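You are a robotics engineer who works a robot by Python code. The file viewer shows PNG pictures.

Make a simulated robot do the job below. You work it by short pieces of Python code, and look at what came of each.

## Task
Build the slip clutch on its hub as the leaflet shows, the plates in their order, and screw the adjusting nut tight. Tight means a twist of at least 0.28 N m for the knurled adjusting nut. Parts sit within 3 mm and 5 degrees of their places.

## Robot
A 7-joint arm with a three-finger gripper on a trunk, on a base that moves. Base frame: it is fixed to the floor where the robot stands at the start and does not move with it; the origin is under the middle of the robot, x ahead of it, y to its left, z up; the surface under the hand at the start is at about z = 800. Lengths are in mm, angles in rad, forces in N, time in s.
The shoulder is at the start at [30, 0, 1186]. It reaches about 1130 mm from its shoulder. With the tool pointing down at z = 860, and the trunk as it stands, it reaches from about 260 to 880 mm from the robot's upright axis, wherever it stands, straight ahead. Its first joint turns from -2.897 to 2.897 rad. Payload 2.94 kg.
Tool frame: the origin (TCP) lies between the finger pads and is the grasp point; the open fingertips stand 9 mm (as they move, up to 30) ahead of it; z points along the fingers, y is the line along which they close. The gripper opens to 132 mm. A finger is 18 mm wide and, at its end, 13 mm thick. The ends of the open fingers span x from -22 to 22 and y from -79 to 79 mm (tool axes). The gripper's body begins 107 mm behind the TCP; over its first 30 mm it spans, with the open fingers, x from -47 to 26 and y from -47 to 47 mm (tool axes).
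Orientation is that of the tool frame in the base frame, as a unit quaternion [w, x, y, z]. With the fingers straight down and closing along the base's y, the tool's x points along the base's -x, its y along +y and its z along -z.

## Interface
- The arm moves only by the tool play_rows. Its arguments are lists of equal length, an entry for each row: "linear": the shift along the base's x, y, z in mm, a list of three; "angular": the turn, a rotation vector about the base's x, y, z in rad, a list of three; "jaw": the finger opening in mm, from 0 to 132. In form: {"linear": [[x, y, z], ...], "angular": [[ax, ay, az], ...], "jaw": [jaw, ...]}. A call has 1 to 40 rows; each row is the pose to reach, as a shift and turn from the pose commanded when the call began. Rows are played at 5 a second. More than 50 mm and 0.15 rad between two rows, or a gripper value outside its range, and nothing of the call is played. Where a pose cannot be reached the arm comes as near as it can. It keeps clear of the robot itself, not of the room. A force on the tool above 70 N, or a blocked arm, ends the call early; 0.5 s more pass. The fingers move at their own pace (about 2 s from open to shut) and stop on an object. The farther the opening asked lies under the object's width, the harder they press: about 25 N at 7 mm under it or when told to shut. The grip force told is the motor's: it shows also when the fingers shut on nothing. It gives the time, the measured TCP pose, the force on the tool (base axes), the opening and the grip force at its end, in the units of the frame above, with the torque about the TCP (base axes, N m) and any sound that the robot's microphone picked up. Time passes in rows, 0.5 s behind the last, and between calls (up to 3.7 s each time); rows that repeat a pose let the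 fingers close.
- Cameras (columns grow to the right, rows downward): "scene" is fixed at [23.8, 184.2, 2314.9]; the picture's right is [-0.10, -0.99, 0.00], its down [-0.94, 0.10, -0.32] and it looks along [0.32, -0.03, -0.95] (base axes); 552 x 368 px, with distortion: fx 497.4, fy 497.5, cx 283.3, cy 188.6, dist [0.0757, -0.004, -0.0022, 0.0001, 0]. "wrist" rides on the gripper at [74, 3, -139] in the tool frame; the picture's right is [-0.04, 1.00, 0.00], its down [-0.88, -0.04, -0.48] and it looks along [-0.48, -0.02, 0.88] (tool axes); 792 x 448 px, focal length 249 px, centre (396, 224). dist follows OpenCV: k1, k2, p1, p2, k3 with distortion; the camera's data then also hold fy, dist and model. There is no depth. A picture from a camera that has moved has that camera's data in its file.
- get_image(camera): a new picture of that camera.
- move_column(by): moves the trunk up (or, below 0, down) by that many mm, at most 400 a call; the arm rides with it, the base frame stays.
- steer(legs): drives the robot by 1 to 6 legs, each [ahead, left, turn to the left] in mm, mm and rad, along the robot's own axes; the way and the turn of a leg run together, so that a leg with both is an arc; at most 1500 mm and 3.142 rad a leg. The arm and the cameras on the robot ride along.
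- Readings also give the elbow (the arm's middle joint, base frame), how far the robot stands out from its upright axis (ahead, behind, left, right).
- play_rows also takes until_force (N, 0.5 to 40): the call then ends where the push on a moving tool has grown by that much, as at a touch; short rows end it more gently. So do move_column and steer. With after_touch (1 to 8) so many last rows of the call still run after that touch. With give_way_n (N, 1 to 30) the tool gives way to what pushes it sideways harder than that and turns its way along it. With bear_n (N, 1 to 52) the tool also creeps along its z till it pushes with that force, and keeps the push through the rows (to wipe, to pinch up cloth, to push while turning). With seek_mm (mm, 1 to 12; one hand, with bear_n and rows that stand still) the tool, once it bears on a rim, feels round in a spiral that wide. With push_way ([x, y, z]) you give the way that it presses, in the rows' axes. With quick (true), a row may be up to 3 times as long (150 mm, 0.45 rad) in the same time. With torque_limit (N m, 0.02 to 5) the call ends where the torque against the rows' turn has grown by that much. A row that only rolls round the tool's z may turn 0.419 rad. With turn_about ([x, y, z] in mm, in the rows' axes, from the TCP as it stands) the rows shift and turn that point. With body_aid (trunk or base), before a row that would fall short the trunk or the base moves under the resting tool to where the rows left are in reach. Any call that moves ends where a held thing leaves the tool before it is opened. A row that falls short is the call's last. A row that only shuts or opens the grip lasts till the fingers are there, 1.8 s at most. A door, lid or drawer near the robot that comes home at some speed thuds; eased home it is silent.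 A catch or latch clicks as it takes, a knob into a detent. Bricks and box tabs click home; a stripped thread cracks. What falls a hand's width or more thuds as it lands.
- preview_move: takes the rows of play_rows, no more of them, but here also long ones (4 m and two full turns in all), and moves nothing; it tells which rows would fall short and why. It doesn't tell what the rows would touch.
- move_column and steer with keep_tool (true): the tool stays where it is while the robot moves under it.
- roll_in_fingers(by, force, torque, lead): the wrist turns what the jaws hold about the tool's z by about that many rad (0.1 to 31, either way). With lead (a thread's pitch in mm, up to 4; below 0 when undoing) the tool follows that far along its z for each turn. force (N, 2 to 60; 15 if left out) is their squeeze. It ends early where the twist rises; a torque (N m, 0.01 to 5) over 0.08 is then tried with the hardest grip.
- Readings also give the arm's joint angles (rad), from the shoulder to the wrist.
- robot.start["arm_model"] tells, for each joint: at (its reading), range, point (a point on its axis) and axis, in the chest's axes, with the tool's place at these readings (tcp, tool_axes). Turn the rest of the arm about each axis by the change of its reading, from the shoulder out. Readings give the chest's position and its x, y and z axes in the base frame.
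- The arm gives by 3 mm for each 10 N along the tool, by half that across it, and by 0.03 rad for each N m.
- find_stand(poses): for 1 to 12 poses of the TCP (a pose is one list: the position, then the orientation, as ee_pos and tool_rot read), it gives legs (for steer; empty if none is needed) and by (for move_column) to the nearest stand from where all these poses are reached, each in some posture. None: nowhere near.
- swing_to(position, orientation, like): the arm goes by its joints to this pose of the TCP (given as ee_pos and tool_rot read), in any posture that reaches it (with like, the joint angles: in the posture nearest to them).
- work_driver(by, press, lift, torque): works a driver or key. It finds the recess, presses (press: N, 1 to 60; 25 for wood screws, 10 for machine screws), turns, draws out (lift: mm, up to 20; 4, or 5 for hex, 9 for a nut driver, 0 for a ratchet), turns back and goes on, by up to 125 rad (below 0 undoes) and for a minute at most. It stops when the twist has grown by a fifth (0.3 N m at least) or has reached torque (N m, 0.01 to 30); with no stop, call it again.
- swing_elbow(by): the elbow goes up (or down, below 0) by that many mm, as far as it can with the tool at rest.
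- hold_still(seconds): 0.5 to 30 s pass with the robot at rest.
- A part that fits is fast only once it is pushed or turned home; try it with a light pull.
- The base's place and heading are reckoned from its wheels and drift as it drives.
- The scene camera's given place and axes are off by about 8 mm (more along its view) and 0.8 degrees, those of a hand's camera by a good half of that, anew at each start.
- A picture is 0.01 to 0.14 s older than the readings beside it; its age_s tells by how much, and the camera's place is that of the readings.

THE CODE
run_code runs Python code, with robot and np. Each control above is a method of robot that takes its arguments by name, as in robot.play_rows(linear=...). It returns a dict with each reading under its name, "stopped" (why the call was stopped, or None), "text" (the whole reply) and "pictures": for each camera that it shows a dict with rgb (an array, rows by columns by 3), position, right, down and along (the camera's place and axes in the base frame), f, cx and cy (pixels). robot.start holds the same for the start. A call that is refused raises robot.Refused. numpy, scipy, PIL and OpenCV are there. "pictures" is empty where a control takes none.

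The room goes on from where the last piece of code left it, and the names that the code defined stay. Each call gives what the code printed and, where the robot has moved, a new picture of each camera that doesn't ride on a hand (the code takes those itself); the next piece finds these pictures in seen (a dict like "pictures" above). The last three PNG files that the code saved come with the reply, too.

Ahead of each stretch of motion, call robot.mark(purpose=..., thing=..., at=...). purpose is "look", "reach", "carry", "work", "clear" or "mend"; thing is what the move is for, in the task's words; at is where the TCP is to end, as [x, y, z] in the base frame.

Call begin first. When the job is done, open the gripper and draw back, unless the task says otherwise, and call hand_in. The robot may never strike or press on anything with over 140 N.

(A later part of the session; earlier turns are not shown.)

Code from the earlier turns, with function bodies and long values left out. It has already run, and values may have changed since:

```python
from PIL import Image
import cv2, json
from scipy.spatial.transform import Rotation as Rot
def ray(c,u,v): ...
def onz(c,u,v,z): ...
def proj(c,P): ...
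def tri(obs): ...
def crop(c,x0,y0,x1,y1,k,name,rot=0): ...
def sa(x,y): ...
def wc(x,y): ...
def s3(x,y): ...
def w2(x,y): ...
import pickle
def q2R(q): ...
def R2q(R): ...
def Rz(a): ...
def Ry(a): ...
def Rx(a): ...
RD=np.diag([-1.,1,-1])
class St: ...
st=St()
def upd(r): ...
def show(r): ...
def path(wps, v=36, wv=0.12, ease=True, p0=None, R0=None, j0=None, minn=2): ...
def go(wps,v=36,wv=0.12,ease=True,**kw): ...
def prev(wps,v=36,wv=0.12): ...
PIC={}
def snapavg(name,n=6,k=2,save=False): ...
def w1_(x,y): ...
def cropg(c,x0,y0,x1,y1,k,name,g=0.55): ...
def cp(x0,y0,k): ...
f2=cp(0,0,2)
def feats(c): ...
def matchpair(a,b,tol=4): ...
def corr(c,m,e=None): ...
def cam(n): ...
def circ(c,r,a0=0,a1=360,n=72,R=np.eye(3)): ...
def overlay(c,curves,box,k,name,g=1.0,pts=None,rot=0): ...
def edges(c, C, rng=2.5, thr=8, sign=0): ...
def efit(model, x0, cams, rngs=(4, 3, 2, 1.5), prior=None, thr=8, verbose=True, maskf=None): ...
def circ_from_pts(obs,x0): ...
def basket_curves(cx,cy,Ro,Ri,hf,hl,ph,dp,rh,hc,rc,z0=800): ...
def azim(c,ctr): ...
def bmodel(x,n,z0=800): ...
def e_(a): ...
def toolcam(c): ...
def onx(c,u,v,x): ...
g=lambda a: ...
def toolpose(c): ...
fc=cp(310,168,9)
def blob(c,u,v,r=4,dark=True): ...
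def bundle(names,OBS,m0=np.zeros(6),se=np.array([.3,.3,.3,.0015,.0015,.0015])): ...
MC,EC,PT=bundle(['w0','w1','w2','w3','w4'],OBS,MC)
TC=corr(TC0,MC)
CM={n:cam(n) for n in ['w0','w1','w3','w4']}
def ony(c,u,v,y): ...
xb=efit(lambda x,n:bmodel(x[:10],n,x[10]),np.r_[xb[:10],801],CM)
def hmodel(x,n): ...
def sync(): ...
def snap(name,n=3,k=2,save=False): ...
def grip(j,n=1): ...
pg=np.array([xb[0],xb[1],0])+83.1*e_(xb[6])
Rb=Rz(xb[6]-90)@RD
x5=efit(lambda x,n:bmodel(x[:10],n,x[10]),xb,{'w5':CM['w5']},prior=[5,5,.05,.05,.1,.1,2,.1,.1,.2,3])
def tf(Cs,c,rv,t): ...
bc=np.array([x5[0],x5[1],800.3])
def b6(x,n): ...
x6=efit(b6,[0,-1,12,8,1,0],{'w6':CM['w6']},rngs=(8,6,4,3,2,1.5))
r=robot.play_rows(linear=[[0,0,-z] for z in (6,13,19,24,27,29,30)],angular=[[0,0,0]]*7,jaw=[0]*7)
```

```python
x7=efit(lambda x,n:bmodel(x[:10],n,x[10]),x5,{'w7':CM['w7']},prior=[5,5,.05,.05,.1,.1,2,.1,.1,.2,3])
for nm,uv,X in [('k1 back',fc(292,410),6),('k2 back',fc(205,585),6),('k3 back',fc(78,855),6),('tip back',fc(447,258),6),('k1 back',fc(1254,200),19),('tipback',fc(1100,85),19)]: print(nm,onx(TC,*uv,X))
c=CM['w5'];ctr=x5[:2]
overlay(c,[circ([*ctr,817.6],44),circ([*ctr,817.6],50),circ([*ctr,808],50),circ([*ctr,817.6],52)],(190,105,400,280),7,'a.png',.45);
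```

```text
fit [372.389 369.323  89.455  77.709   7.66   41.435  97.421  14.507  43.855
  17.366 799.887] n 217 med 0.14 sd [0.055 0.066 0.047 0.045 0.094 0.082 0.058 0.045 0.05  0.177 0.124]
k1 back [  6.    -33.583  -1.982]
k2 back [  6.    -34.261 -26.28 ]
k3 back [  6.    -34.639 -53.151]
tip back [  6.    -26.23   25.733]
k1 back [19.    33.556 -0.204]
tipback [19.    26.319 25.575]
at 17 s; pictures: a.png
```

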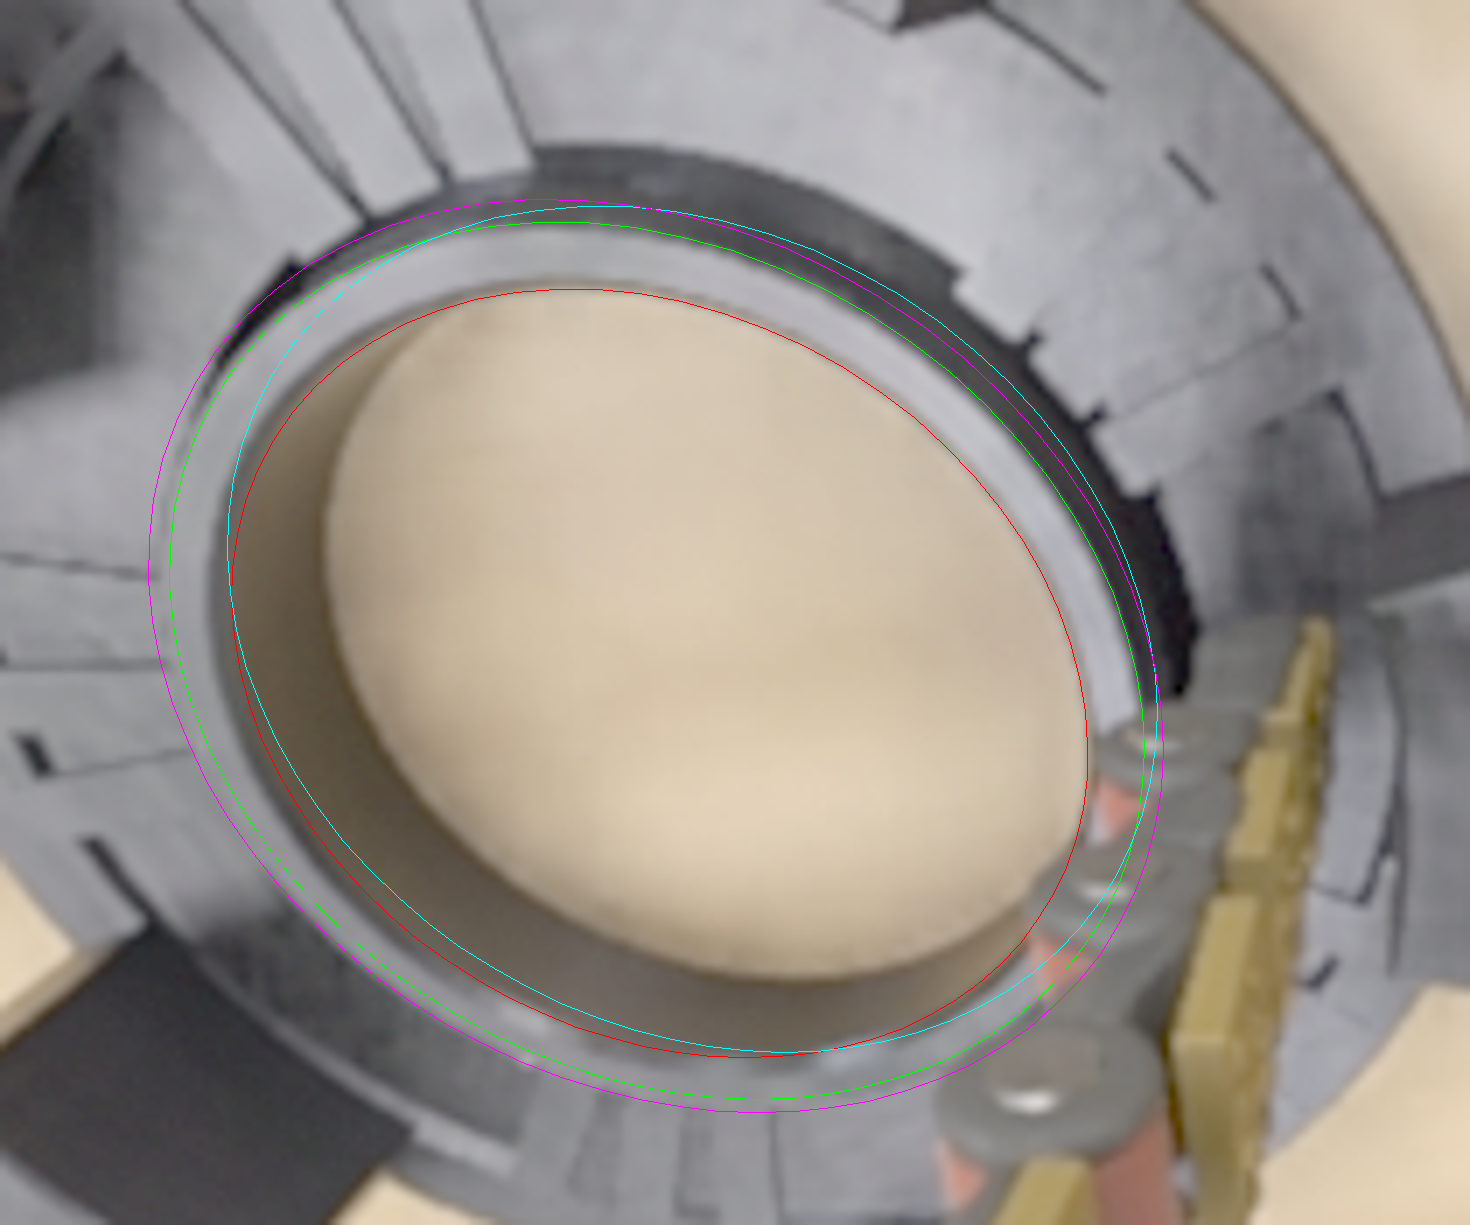

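```python
bcn=np.array([x7[0],x7[1],0]); ya=x7[6]+36
Rc=Rz(ya-90)@RD
robot.mark(purpose='mend',thing='basket',at=[bcn[0],bcn[1],829])
grip(23)
sync()
p=st.p.copy()
go([(p+[0,0,42],None,23),((p+bcn)/2*[1,1,0]+[0,0,892],Rz(25)@RD,70),(bcn+e_(ya)*0.7+[0,0,872],Rc,111)],v=25,wv=.1)
c=snap('w8',save=True)
```

```text
t 18.0 stop None p [361.9, 450.0, 843.1] q [0.001, -0.065, 0.998, 0.001] F [0.7, 0.3, -0.6] T [0.0, 0.03, -0.02] w 23.2 0.1 J [-0.934, 0.578, 0.421, 1.684, 0.009, 0.454, 0.798]
    {'mean force': [0.3, 0.86, -1.65], "joints allow a turn about the tool's z of": [2.094, -3.665]}
t 20.4 stop None p [371.1, 371.4, 873.0] q [0.001, -0.369, 0.929, 0.002] F [-0.1, 0.7, 0.3] T [0.01, -0.02, 0.03] w 111.0 0.1 J [-0.824, 0.429, 0.461, 1.834, 0.009, 0.412, 0.059]
    {"joints allow a turn about the tool's z of": [2.793, -2.967]}
w8 tcp [371.409 370.869 872.266] x [-0.727 -0.686  0.   ] y [-0.686  0.727  0.003] z [-0.002  0.002 -1.   ]
at 20 s; pictures: scene, w8.png
```

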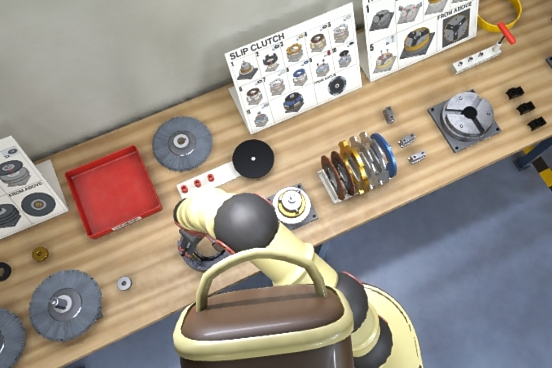

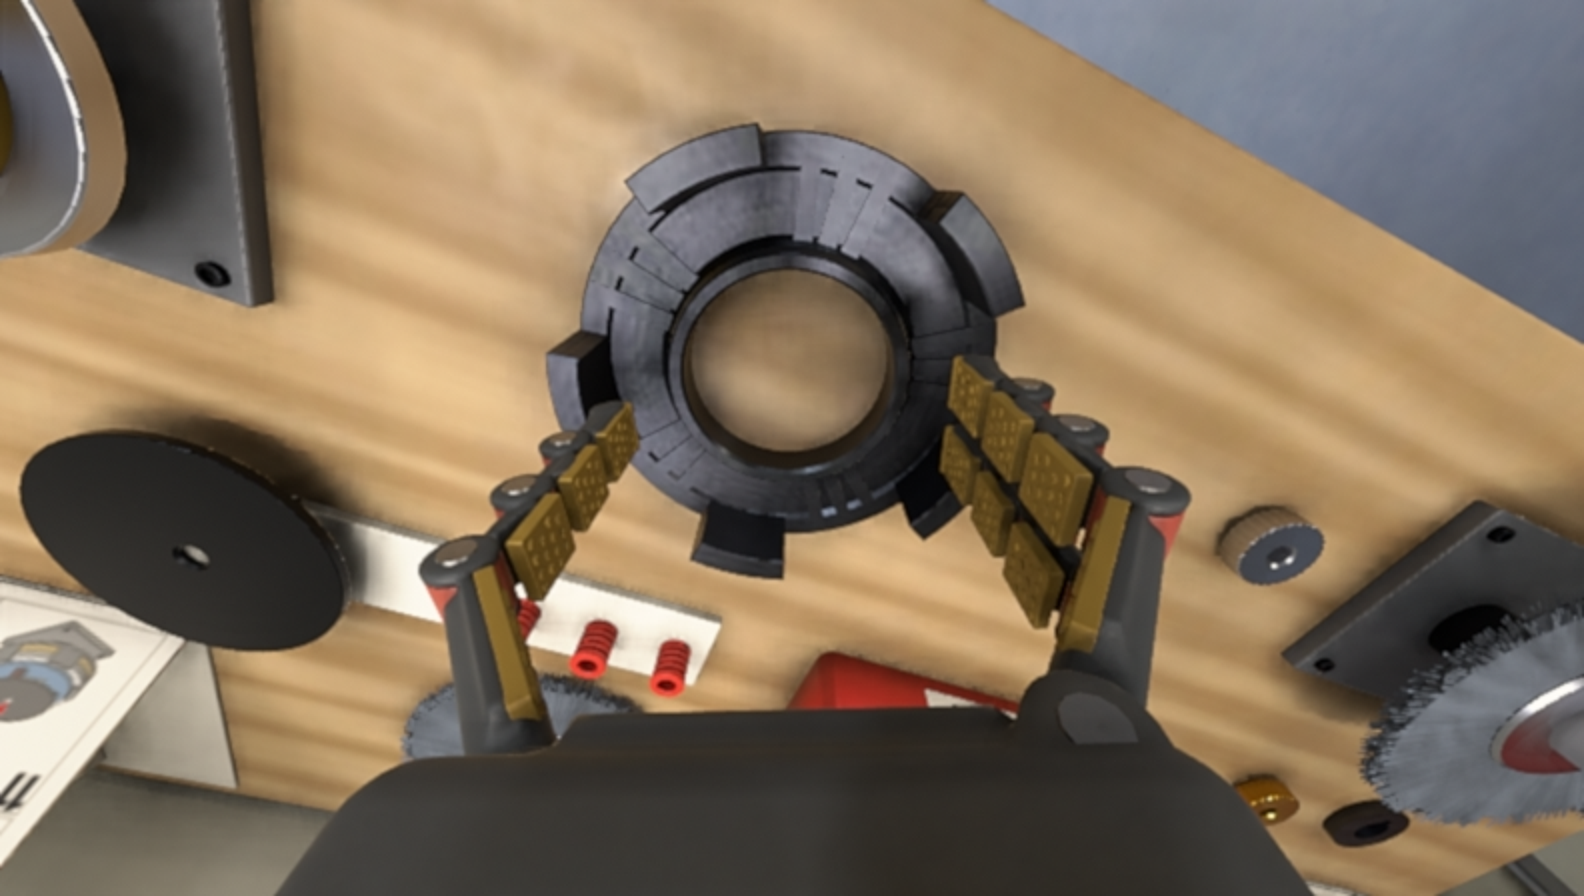

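```python
def fmask(n,q): # away from the fingers
    return ~(((q[:,0]<325)&(q[:,1]>196))|((q[:,0]>466)&(q[:,1]>172)))
x8=efit(lambda x,n:bmodel(x[:10],n,x[10]),x7,{'w8':CM['w8']},prior=[5,5,.05,.05,.1,.1,2,.1,.1,.2,3],maskf=fmask)
print(ony(TC,*f2(629,402),-55.8),ony(TC,*f2(639,441),-55.8),ony(TC,*f2(954,357),55.8))
c=CM['w8'];ctr=x8[:2]
overlay(c,[circ([*ctr,817.6],44),circ([*ctr,819],51),circ([*ctr,807.7],52),circ([*ctr,805],52)],(300,100,500,270),7,'a.png',.45);
print(st.R.T@(np.r_[ctr,800]-st.p))
```

```text
fit [372.121 370.136  89.439  77.727   7.275  41.412  97.534  14.329  44.08
  17.423 800.775] n 184 med 0.14 sd [0.057 0.065 0.055 0.055 0.205 0.101 0.073 0.072 0.072 0.225 0.162]
[  8.263 -55.8    14.498] [ -8.008 -55.8    16.547] [19.474 55.8   19.033]
[-0.039 -1.232 72.262]
at 20 s; pictures: a.png
```

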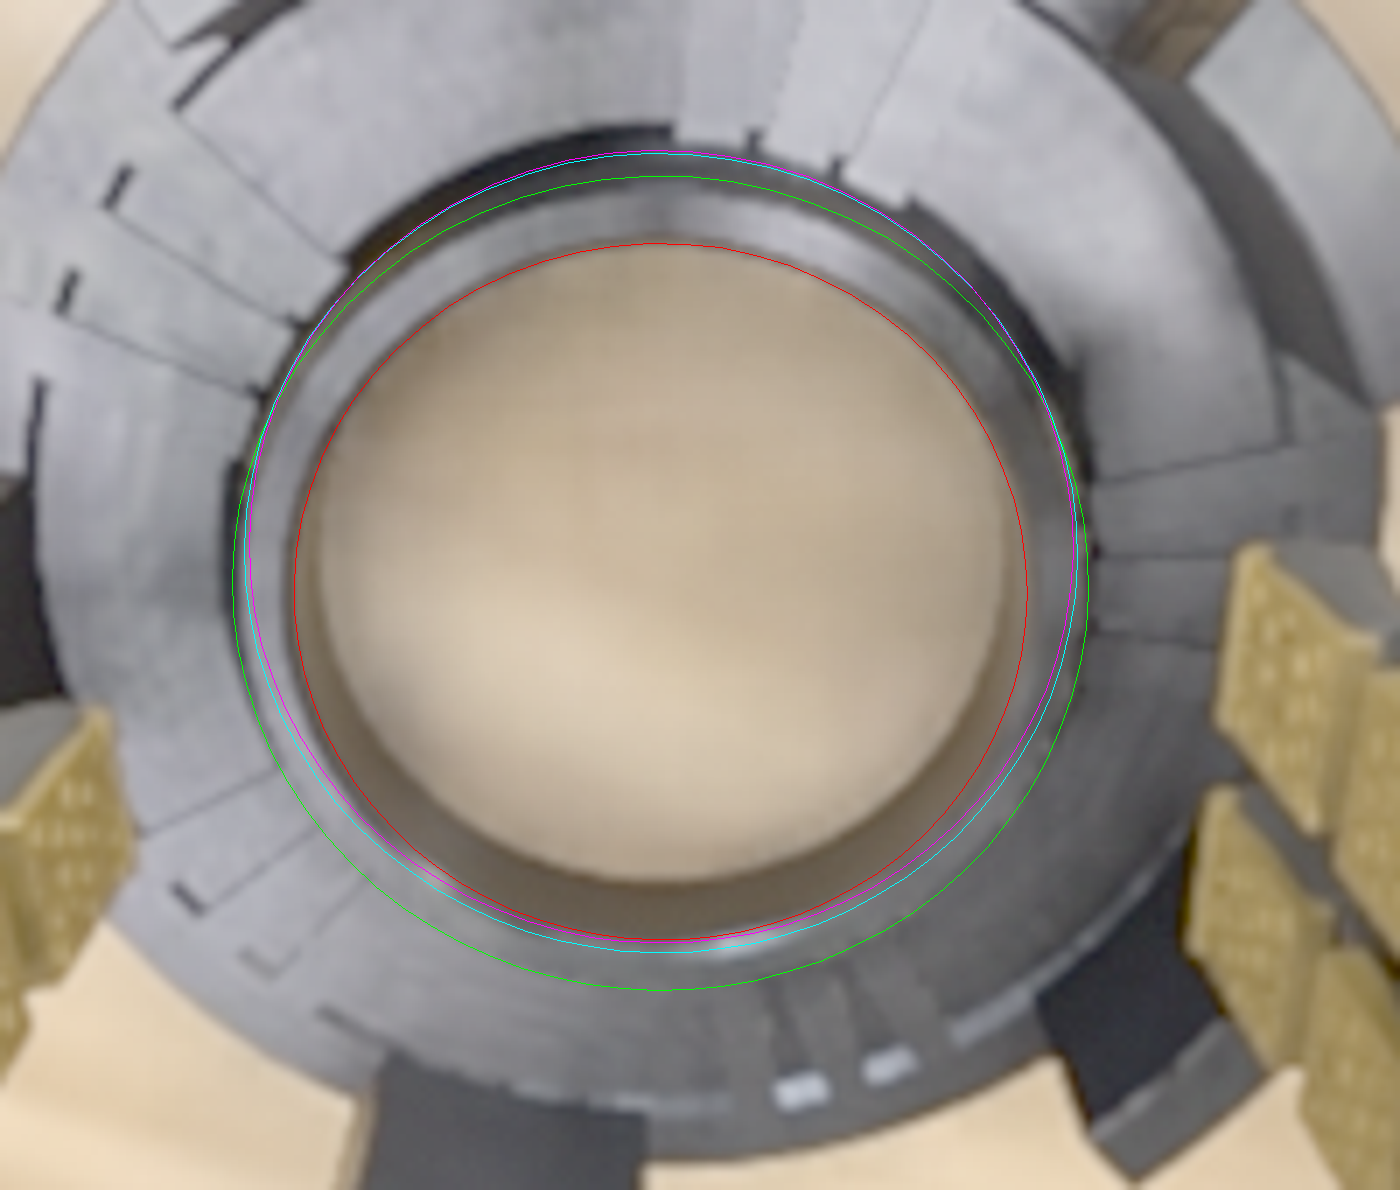

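```python
XB={'w0':xb,'w1':xb,'w3':xb,'w4':np.r_[x5[0]-.3,x5[1]-.2,x5[2:]],'w5':x5,'w7':x7,'w8':x8}
for n in ['w0','w1','w3','w4']:
    XB[n]=efit(lambda x,n:bmodel(x[:10],n,x[10]),np.r_[xb[:2],x5[2:]],{n:CM[n]},prior=[5,5,.01,.01,.01,.01,2,.01,.01,.01,1],verbose=False);print(n,XB[n][[0,1,6,10]])
def polar(n,z,a0,a1,r0=38,r1=95,k=8):
    x=XB[n];a=np.radians(x[6]+np.linspace(a0,a1,int((a1-a0)*4)));r=np.arange(r0,r1,1/k)
    A,Rr=np.meshgrid(a,r);P=np.stack([x[0]+Rr*np.cos(A),x[1]+Rr*np.sin(A),0*A+x[10]+z],-1)
    u=proj(CM[n],P.reshape(-1,3)).reshape(*A.shape,2).astype(np.float32)
    im=cv2.remap((255*(CM[n]['rgb']/255.)**.45).astype(np.uint8),u[...,0],u[...,1],cv2.INTER_CUBIC)
    for rr in range(40,r1,5): im[int((rr-r0)*k),::6]=[255,0,0] if rr%10==0 else [0,255,0]
    return im
Image.fromarray(np.vstack([polar(n,7.5,0,360,38,65) for n in ['w1','w3','w4','w5','w8']])).save('a.png')
Image.fromarray(np.vstack([polar(n,19,0,360,38,65) for n in ['w1','w3','w4','w5','w8']])).save('b.png')
for n in ['w1','w3','w4','w5','w8']: print(n,CM[n]['position']-[372,369,800],(azim(CM[n],[372,369])-97)%360)
```

```text
w0 [371.217 368.223  97.033 797.327]
w1 [371.305 371.348  97.548 795.883]
w3 [371.611 367.978  97.06  798.585]
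w4 [372.218 368.443  96.846 800.303]
w1 [ 106.589 -360.18   396.927] 189.4851679064701
w3 [  21.25  -181.979  342.918] 179.66022349542928
w4 [-88.841  77.508 244.274] 41.897394626019775
w5 [-83.002  73.333 186.532] 41.539154875652
w8 [-56.45  -47.382 216.73 ] 123.0088999023117
at 20 s; pictures: a.png, b.png
```

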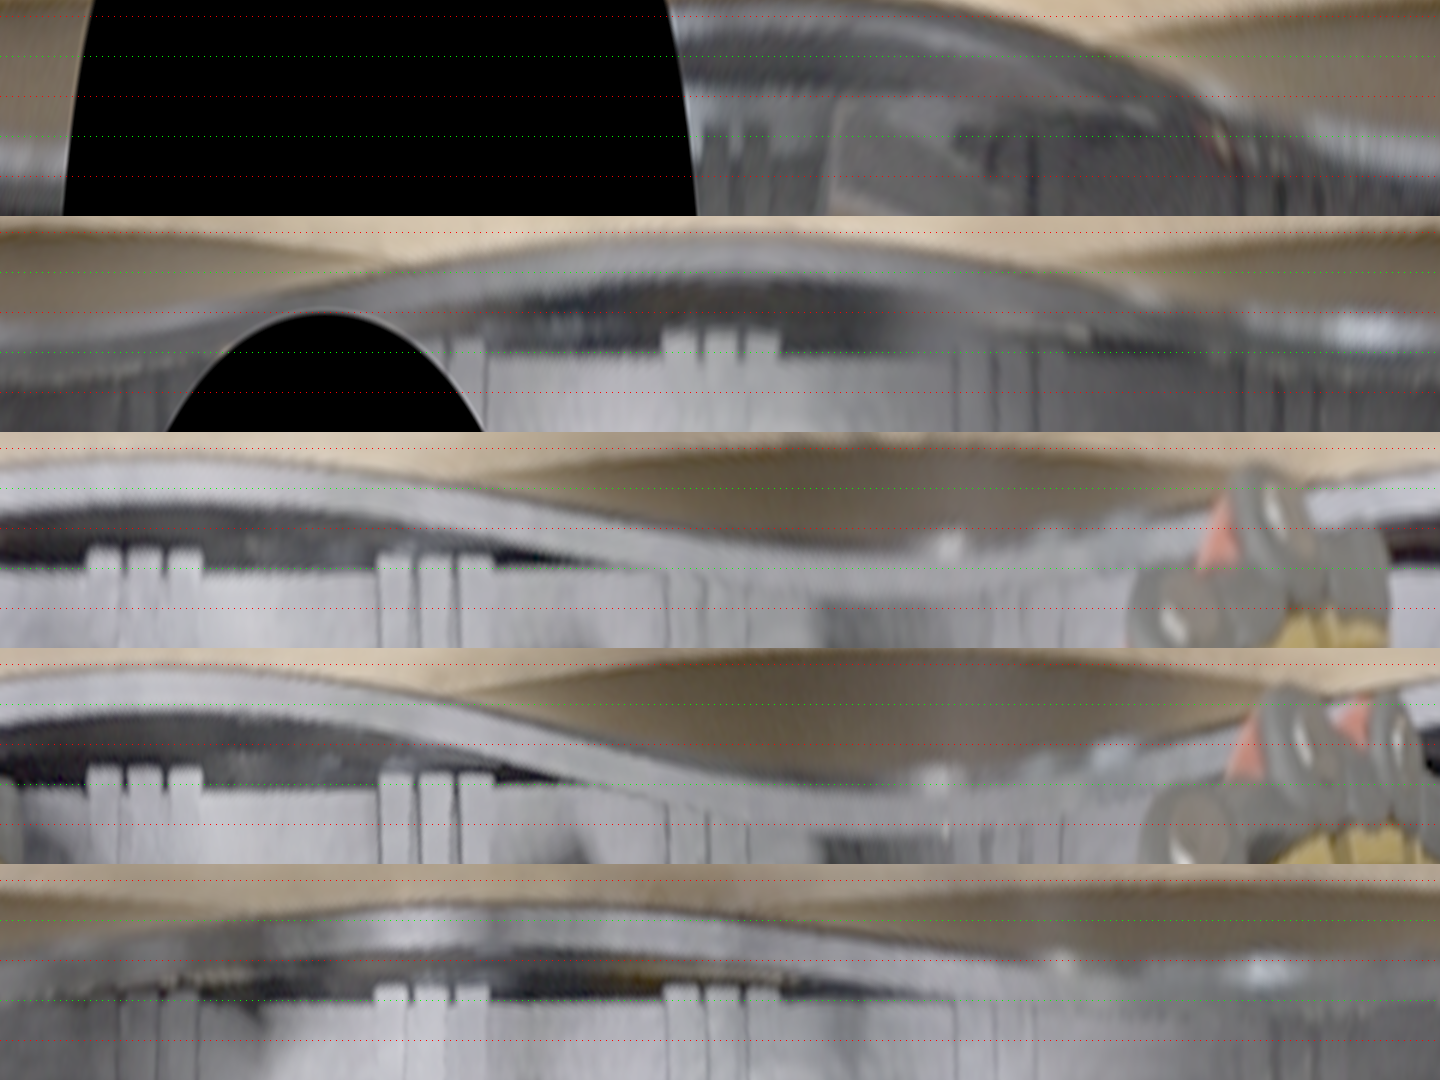

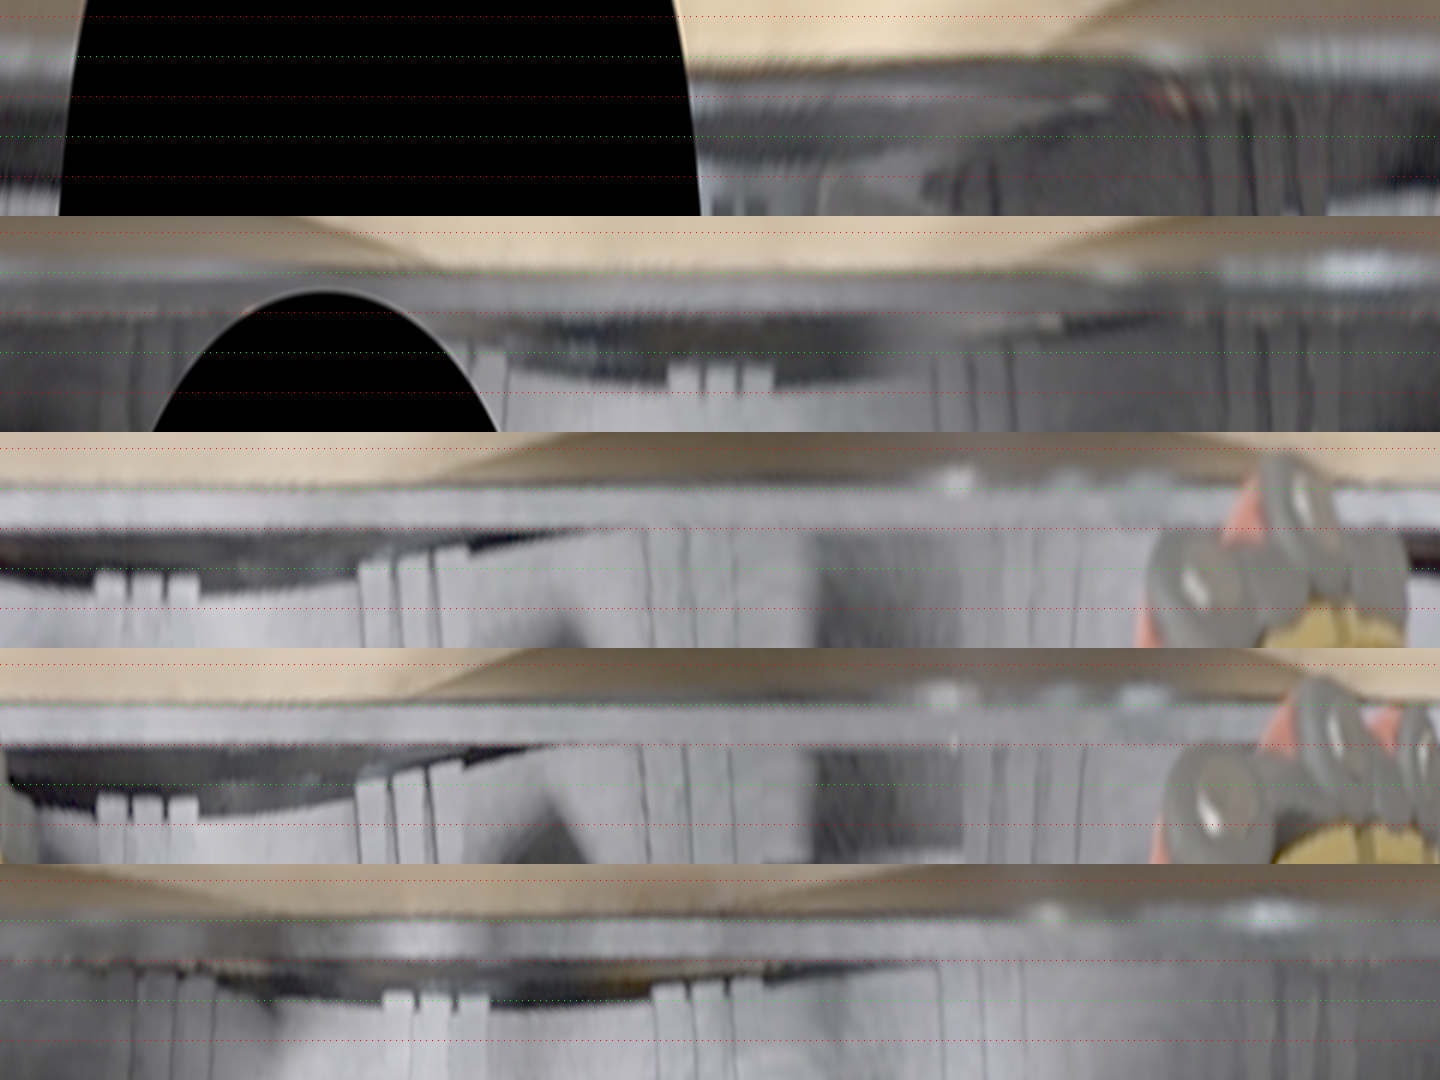

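```python
robot.mark(purpose='reach',thing='basket',at=[x8[0],x8[1],830.3])
tgt=np.array([x8[0],x8[1],830.3])+st.R[:,1]*0.5
r=go([(tgt,st.R,111)],v=12,until_force=6)
sync();print(st.p)
if r['stopped'] is None:
    grip(0)
    c=snap('w9')
    robot.mark(purpose='carry',thing='basket',at=[457,103.5,878])
    go([(st.p+[0,0,22],None,0)],v=8)
    c=snap('w10',save=True)
```

```text
t 22.7 stop None p [373.3, 371.2, 829.9] q [-0.001, -0.369, 0.93, 0.001] F [0.0, -0.6, -1.0] T [-0.01, -0.05, 0.03] w 111.0 0.2 J [-0.824, 0.503, 0.494, 1.792, 0.01, 0.346, 0.058]
    {"joints allow a turn about the tool's z of": [2.793, -2.967]}
[372.792 371.119 830.206]
t 24.0 stop None p [373.3, 371.3, 831.2] q [-0.002, -0.369, 0.93, 0.0] F [-0.6, 0.9, 6.2] T [0.33, 0.41, 0.08] w 102.3 24.8 J [-0.824, 0.504, 0.49, 1.791, 0.007, 0.354, 0.061]
    {'mean force': [-0.27, -0.28, 2.68], "joints allow a turn about the tool's z of": [2.793, -2.967]}
w9 tcp [373.005 372.137 831.165] x [-0.728 -0.686  0.005] y [-0.686  0.728  0.001] z [-0.004 -0.003 -1.   ]
t 25.7 stop stopped in row 5: the held thing left the tool; the commanded pose is now the measured one p [373.3, 372.1, 852.7] q [0.001, -0.37, 0.929, -0.002] F [-0.3, 0.1, 0.2] T [0.0, -0.03, 0.0] w 59.7 2.2 J [-0.824, 0.464, 0.478, 1.81, -0.003, 0.384, 0.07]
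    {"joints allow a turn about the tool's z of": [2.793, -2.967], 'stopped in row 5': 'the held thing left the tool; the commanded pose is now the measured one'}
w10 tcp [373.462 370.452 851.405] x [-0.727 -0.687  0.004] y [-0.687  0.727 -0.002] z [-0.001 -0.004 -1.   ]
at 26 s; pictures: scene, w10.png
```

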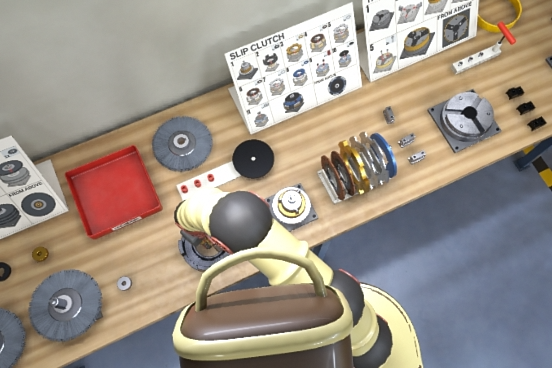

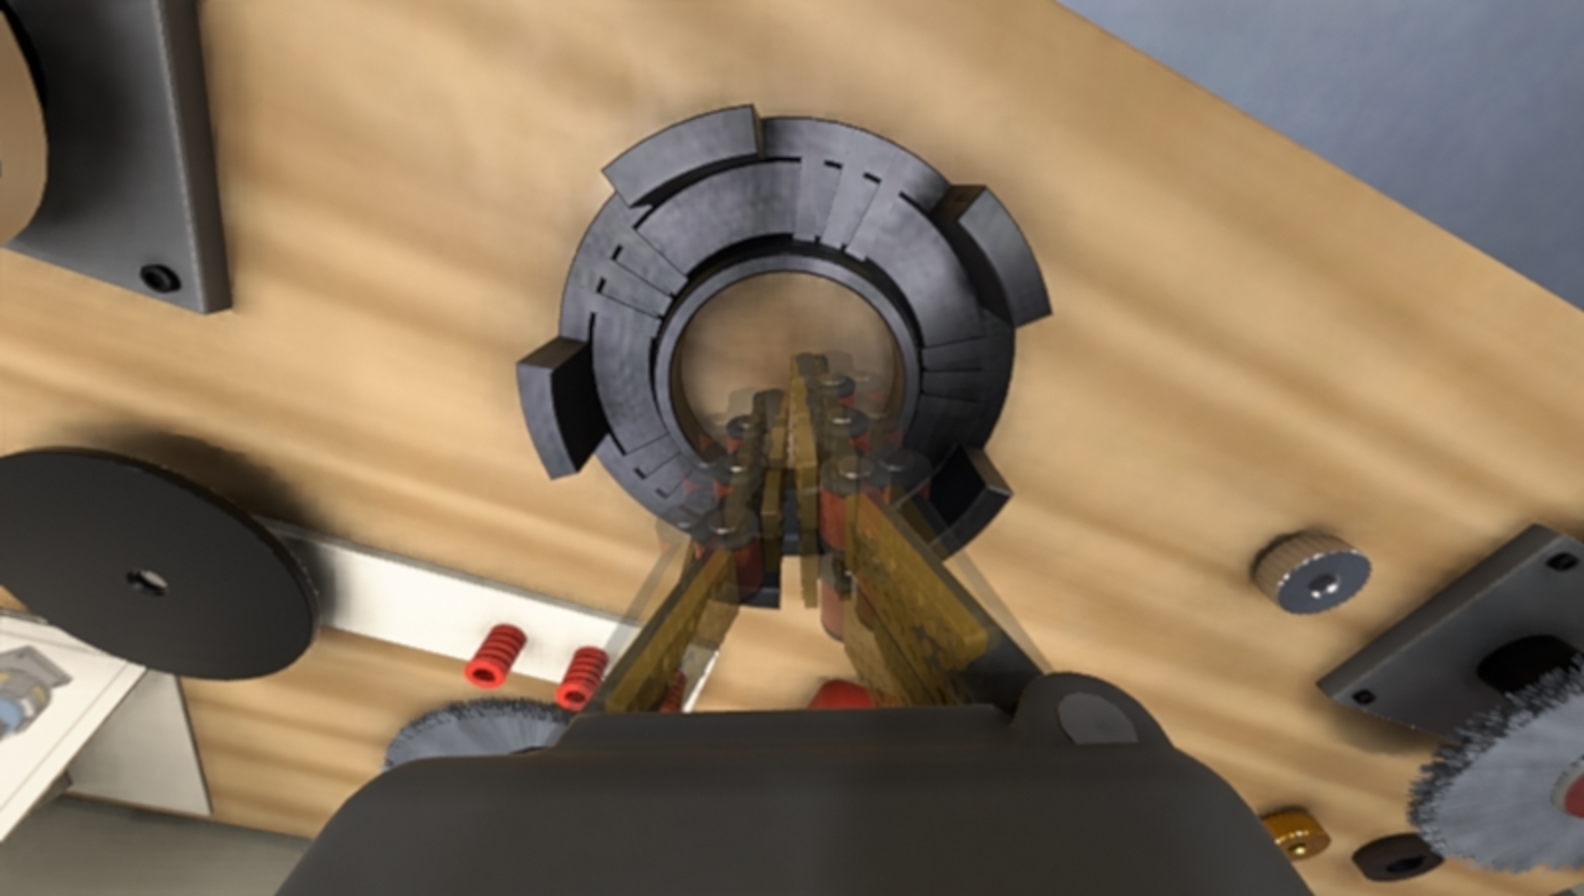

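```python
c=snap('w10')
x10=efit(lambda x,n:bmodel(x[:10],n,x[10]),x8,{'w10':CM['w10']},prior=[5,5,.05,.05,.1,.1,2,.1,.1,.2,3])
cropg(PIC['w9'],250,90,560,320,5,'a.png',.5)
cropg(PIC['w9'],280,165,370,255,14,'b.png',.45)
cropg(PIC['w9'],440,155,530,245,14,'c.png',.45)
```

```text
w10 tcp [373.227 371.758 852.633] x [-0.726 -0.687  0.004] y [-0.687  0.726 -0.003] z [-0.001 -0.004 -1.   ]
fit [372.14  368.1    88.737  77.72    8.236  41.458  97.428  14.484  44.257
  17.424 802.095] n 191 med 0.23 sd [0.106 0.075 0.151 0.051 0.211 0.125 0.057 0.056 0.093 0.196 0.28 ]
at 26 s; pictures: a.png, b.png, c.png
```

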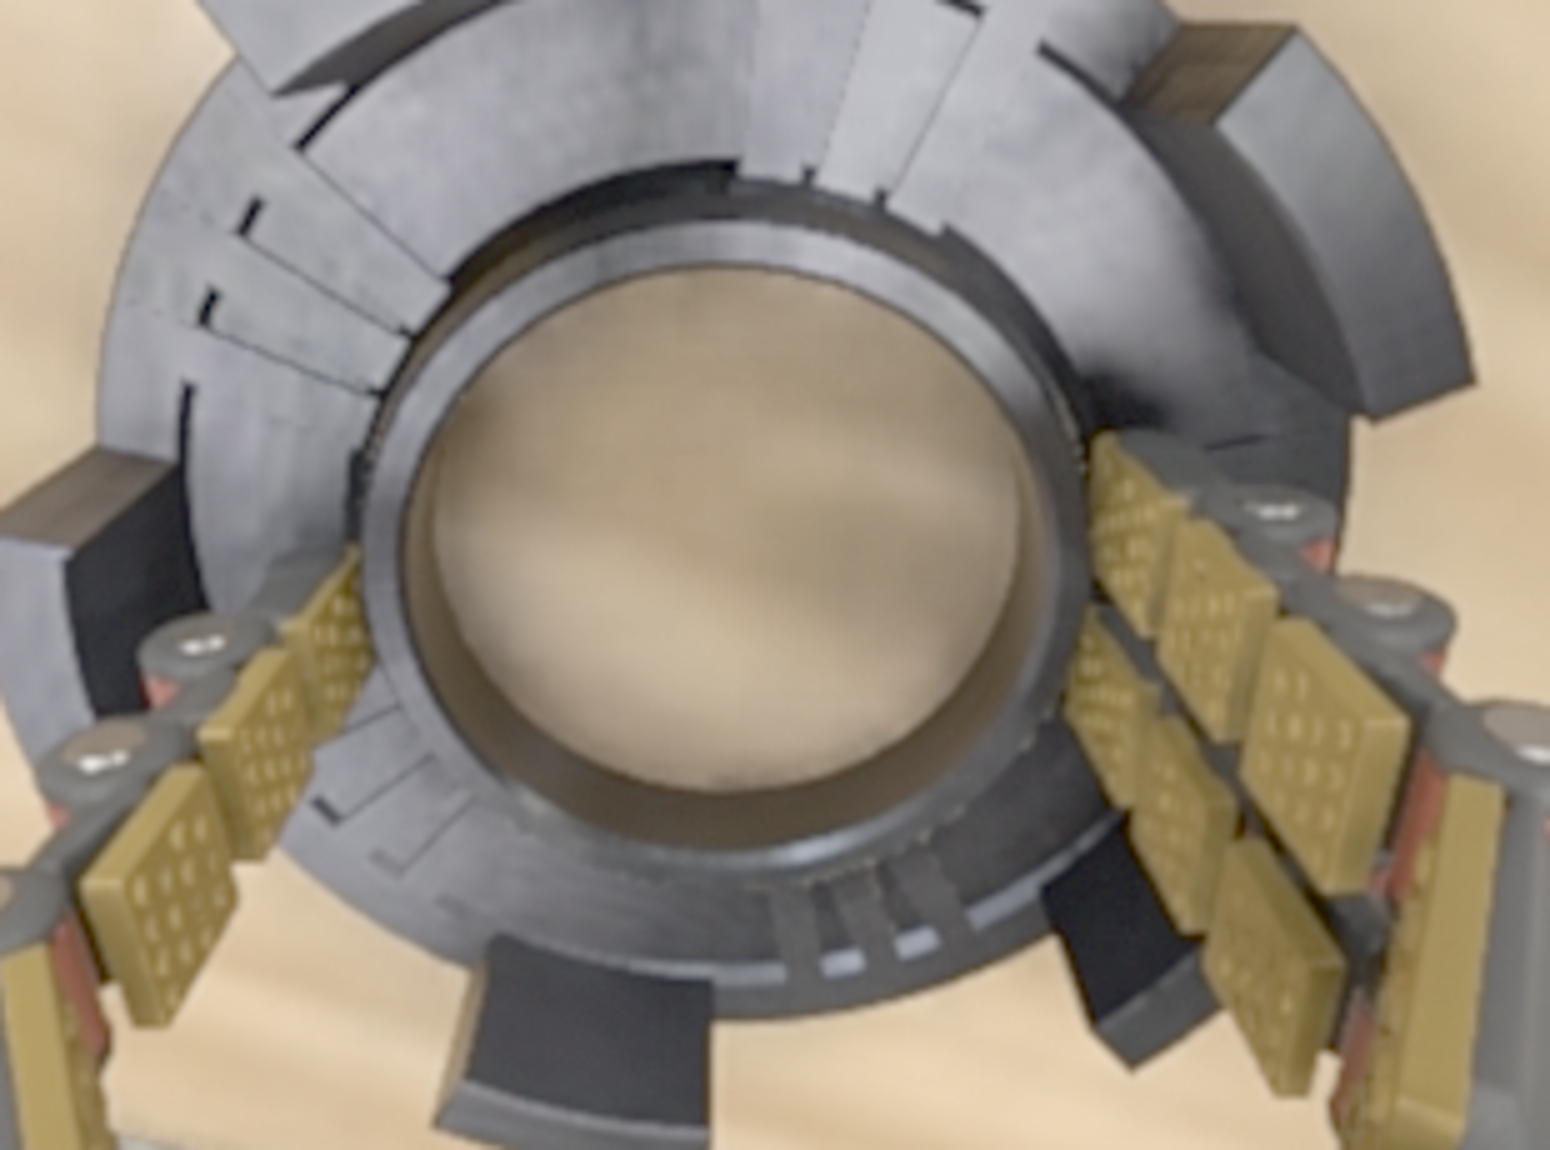

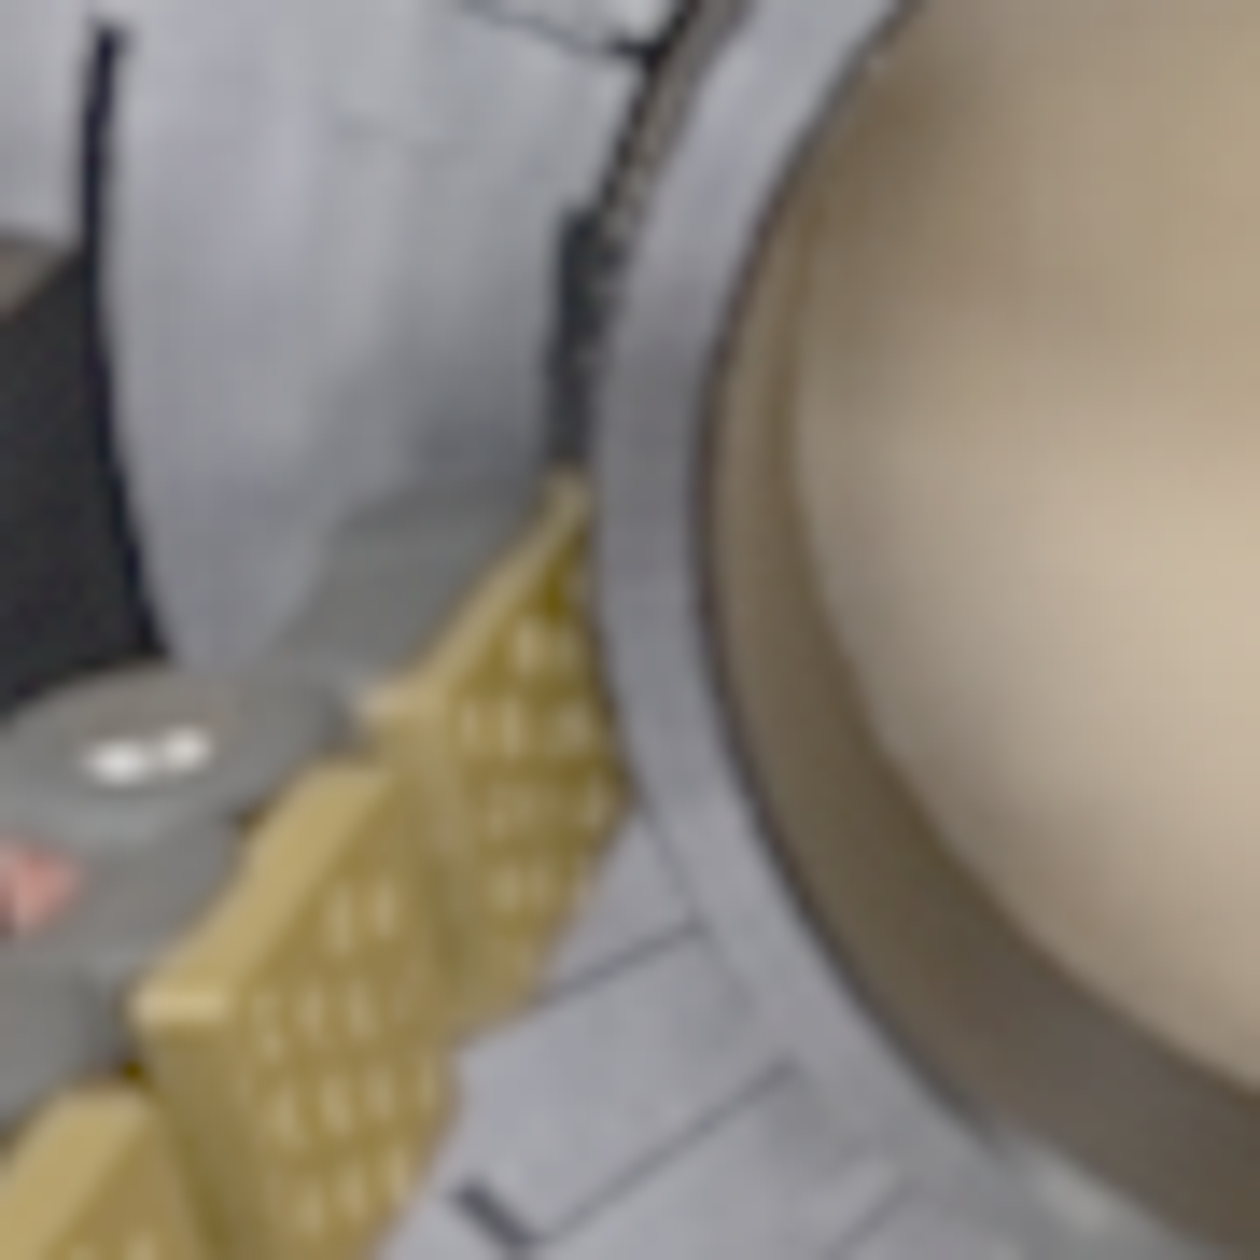

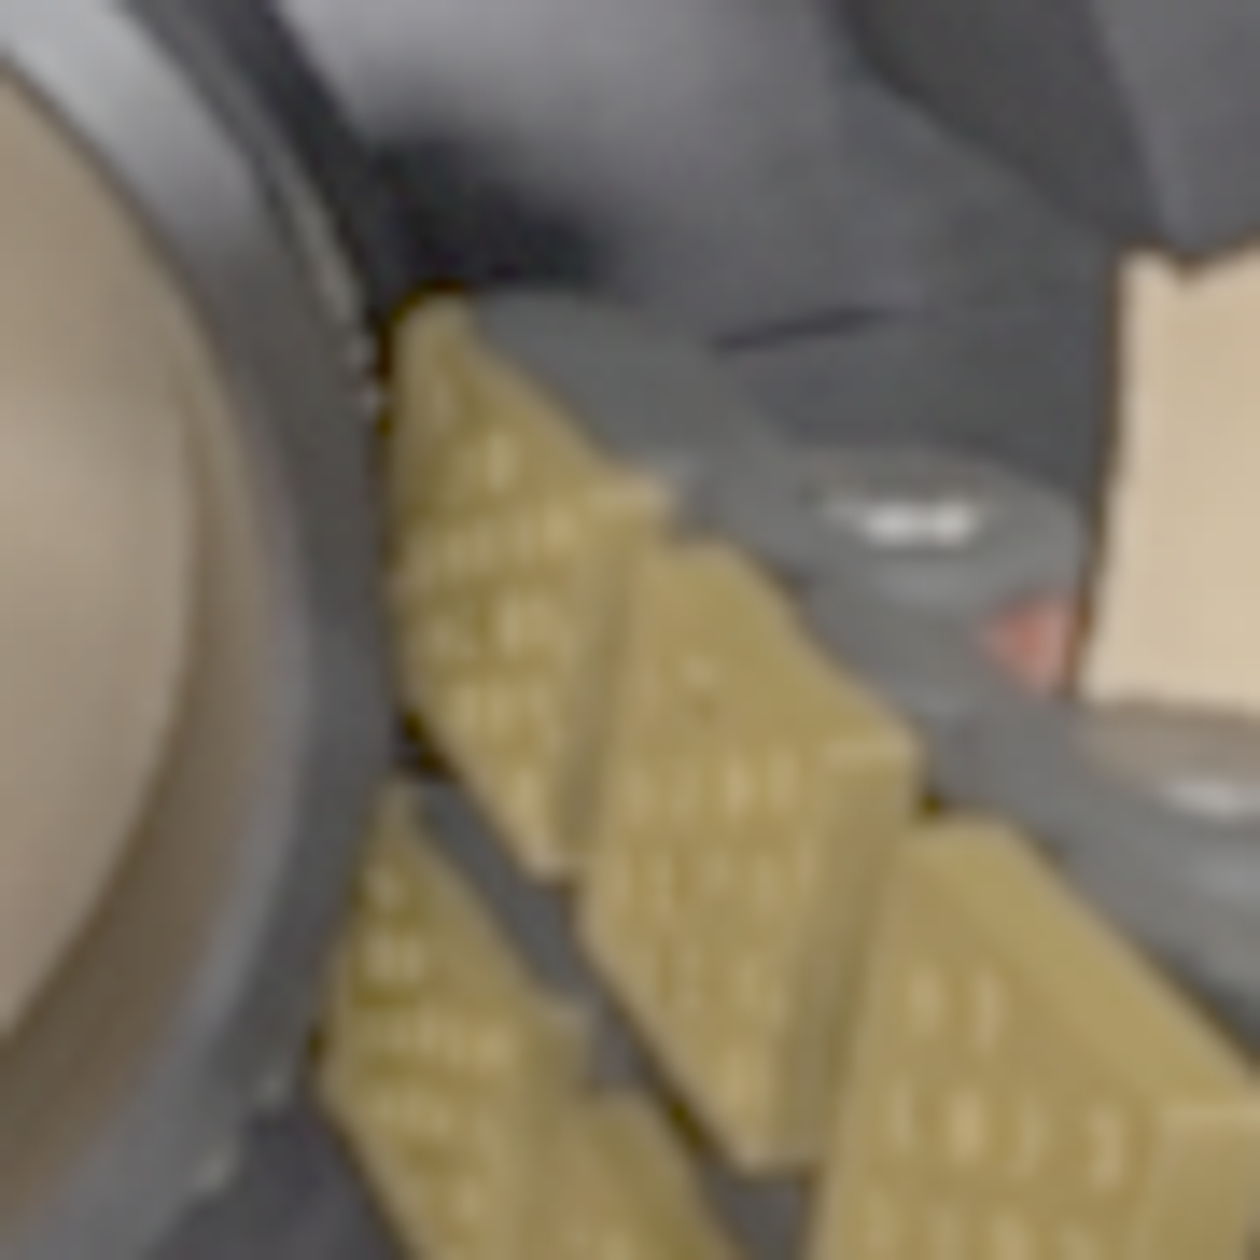

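```python
fm9=lambda n,q:~(((q[:,0]<330)&(q[:,1]>196))|((q[:,0]>462)&(q[:,1]>172)))
x9=efit(lambda x,n:bmodel(x[:10],n,x[10]),x8,{'w9':CM['w9']},prior=[5,5,.05,.05,.1,.1,2,.1,.1,.2,3],maskf=fm9);XB['w9']=x9
g1=cp(280,165,14);g2=cp(440,155,14);g0=cp(250,90,5)
c=PIC['w9']
for nm,uv,y in [('s tip',g1(588,478),-51.5),('s heel',g1(437,705),-51.5),('s p2 heel',g1(232,1005),-51.5),('s p3 heel',g0(108,885),-51.5),('d tip',g2(398,315),51.5),('d heel',g2(595,490),51.5),('d p2',g2(835,750),51.5),('d p3',g0(1370,722),51.5),('d2 tip',g2(385,790),51.5),('d2 tip far',g2(322,1075),51.5)]:
    q=ony(TC,*uv,y);print(nm,q,(c['p']+c['R']@q)[2])
print('by x', [onx(TC,*uv,X) for uv,X in [(g1(437,705),8.2),(g1(232,1005),8.2),(g0(108,885),8.2),(g2(595,490),21),(g2(835,750),21),(g0(1370,722),21)]])
print(c['R'].T@(np.r_[x9[:2],x9[10]]-c['p']))
Image.fromarray(np.vstack([polar('w9',z,0,360,38,65) for z in (7.5,10,14,17,19)])).save('a.png')
```

```text
fit [372.357 371.214  89.439  77.723   8.697  43.067  97.028  14.995  44.821
  17.443 799.199] n 150 med 0.11 sd [0.054 0.057 0.048 0.048 0.183 0.178 0.072 0.07  0.069 0.202 0.193]
s tip [  8.123 -51.5    17.825] 813.3418712659142
s heel [  7.976 -51.5    -7.433] 838.5988371619522
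s p2 heel [  8.086 -51.5   -32.841] 864.0068604081506
s p3 heel [ 10.461 -51.5   -61.07 ] 892.2459631805189
d tip [18.527 51.5   24.547] 806.7379058867464
d heel [21.105 51.5   -6.843] 838.1396786217297
d p2 [ 21.813  51.5   -34.101] 865.4006114336183
d p3 [ 22.69   51.5   -60.096] 891.3991969574713
d2 tip [-4.377 51.5   17.47 ] 813.7109148543302
d2 tip far [-24.503  51.5    22.957] 808.1338996816111
by x [array([  8.2  , -51.317,  -7.895]), array([  8.2  , -51.407, -33.033]), array([  8.2  , -53.422, -58.126]), array([21.   , 51.595, -6.573]), array([ 21.   ,  52.25 , -32.398]), array([ 21.   ,  53.085, -57.344])]
[ 0.96  -0.249 31.971]
at 26 s; pictures: a.png
```

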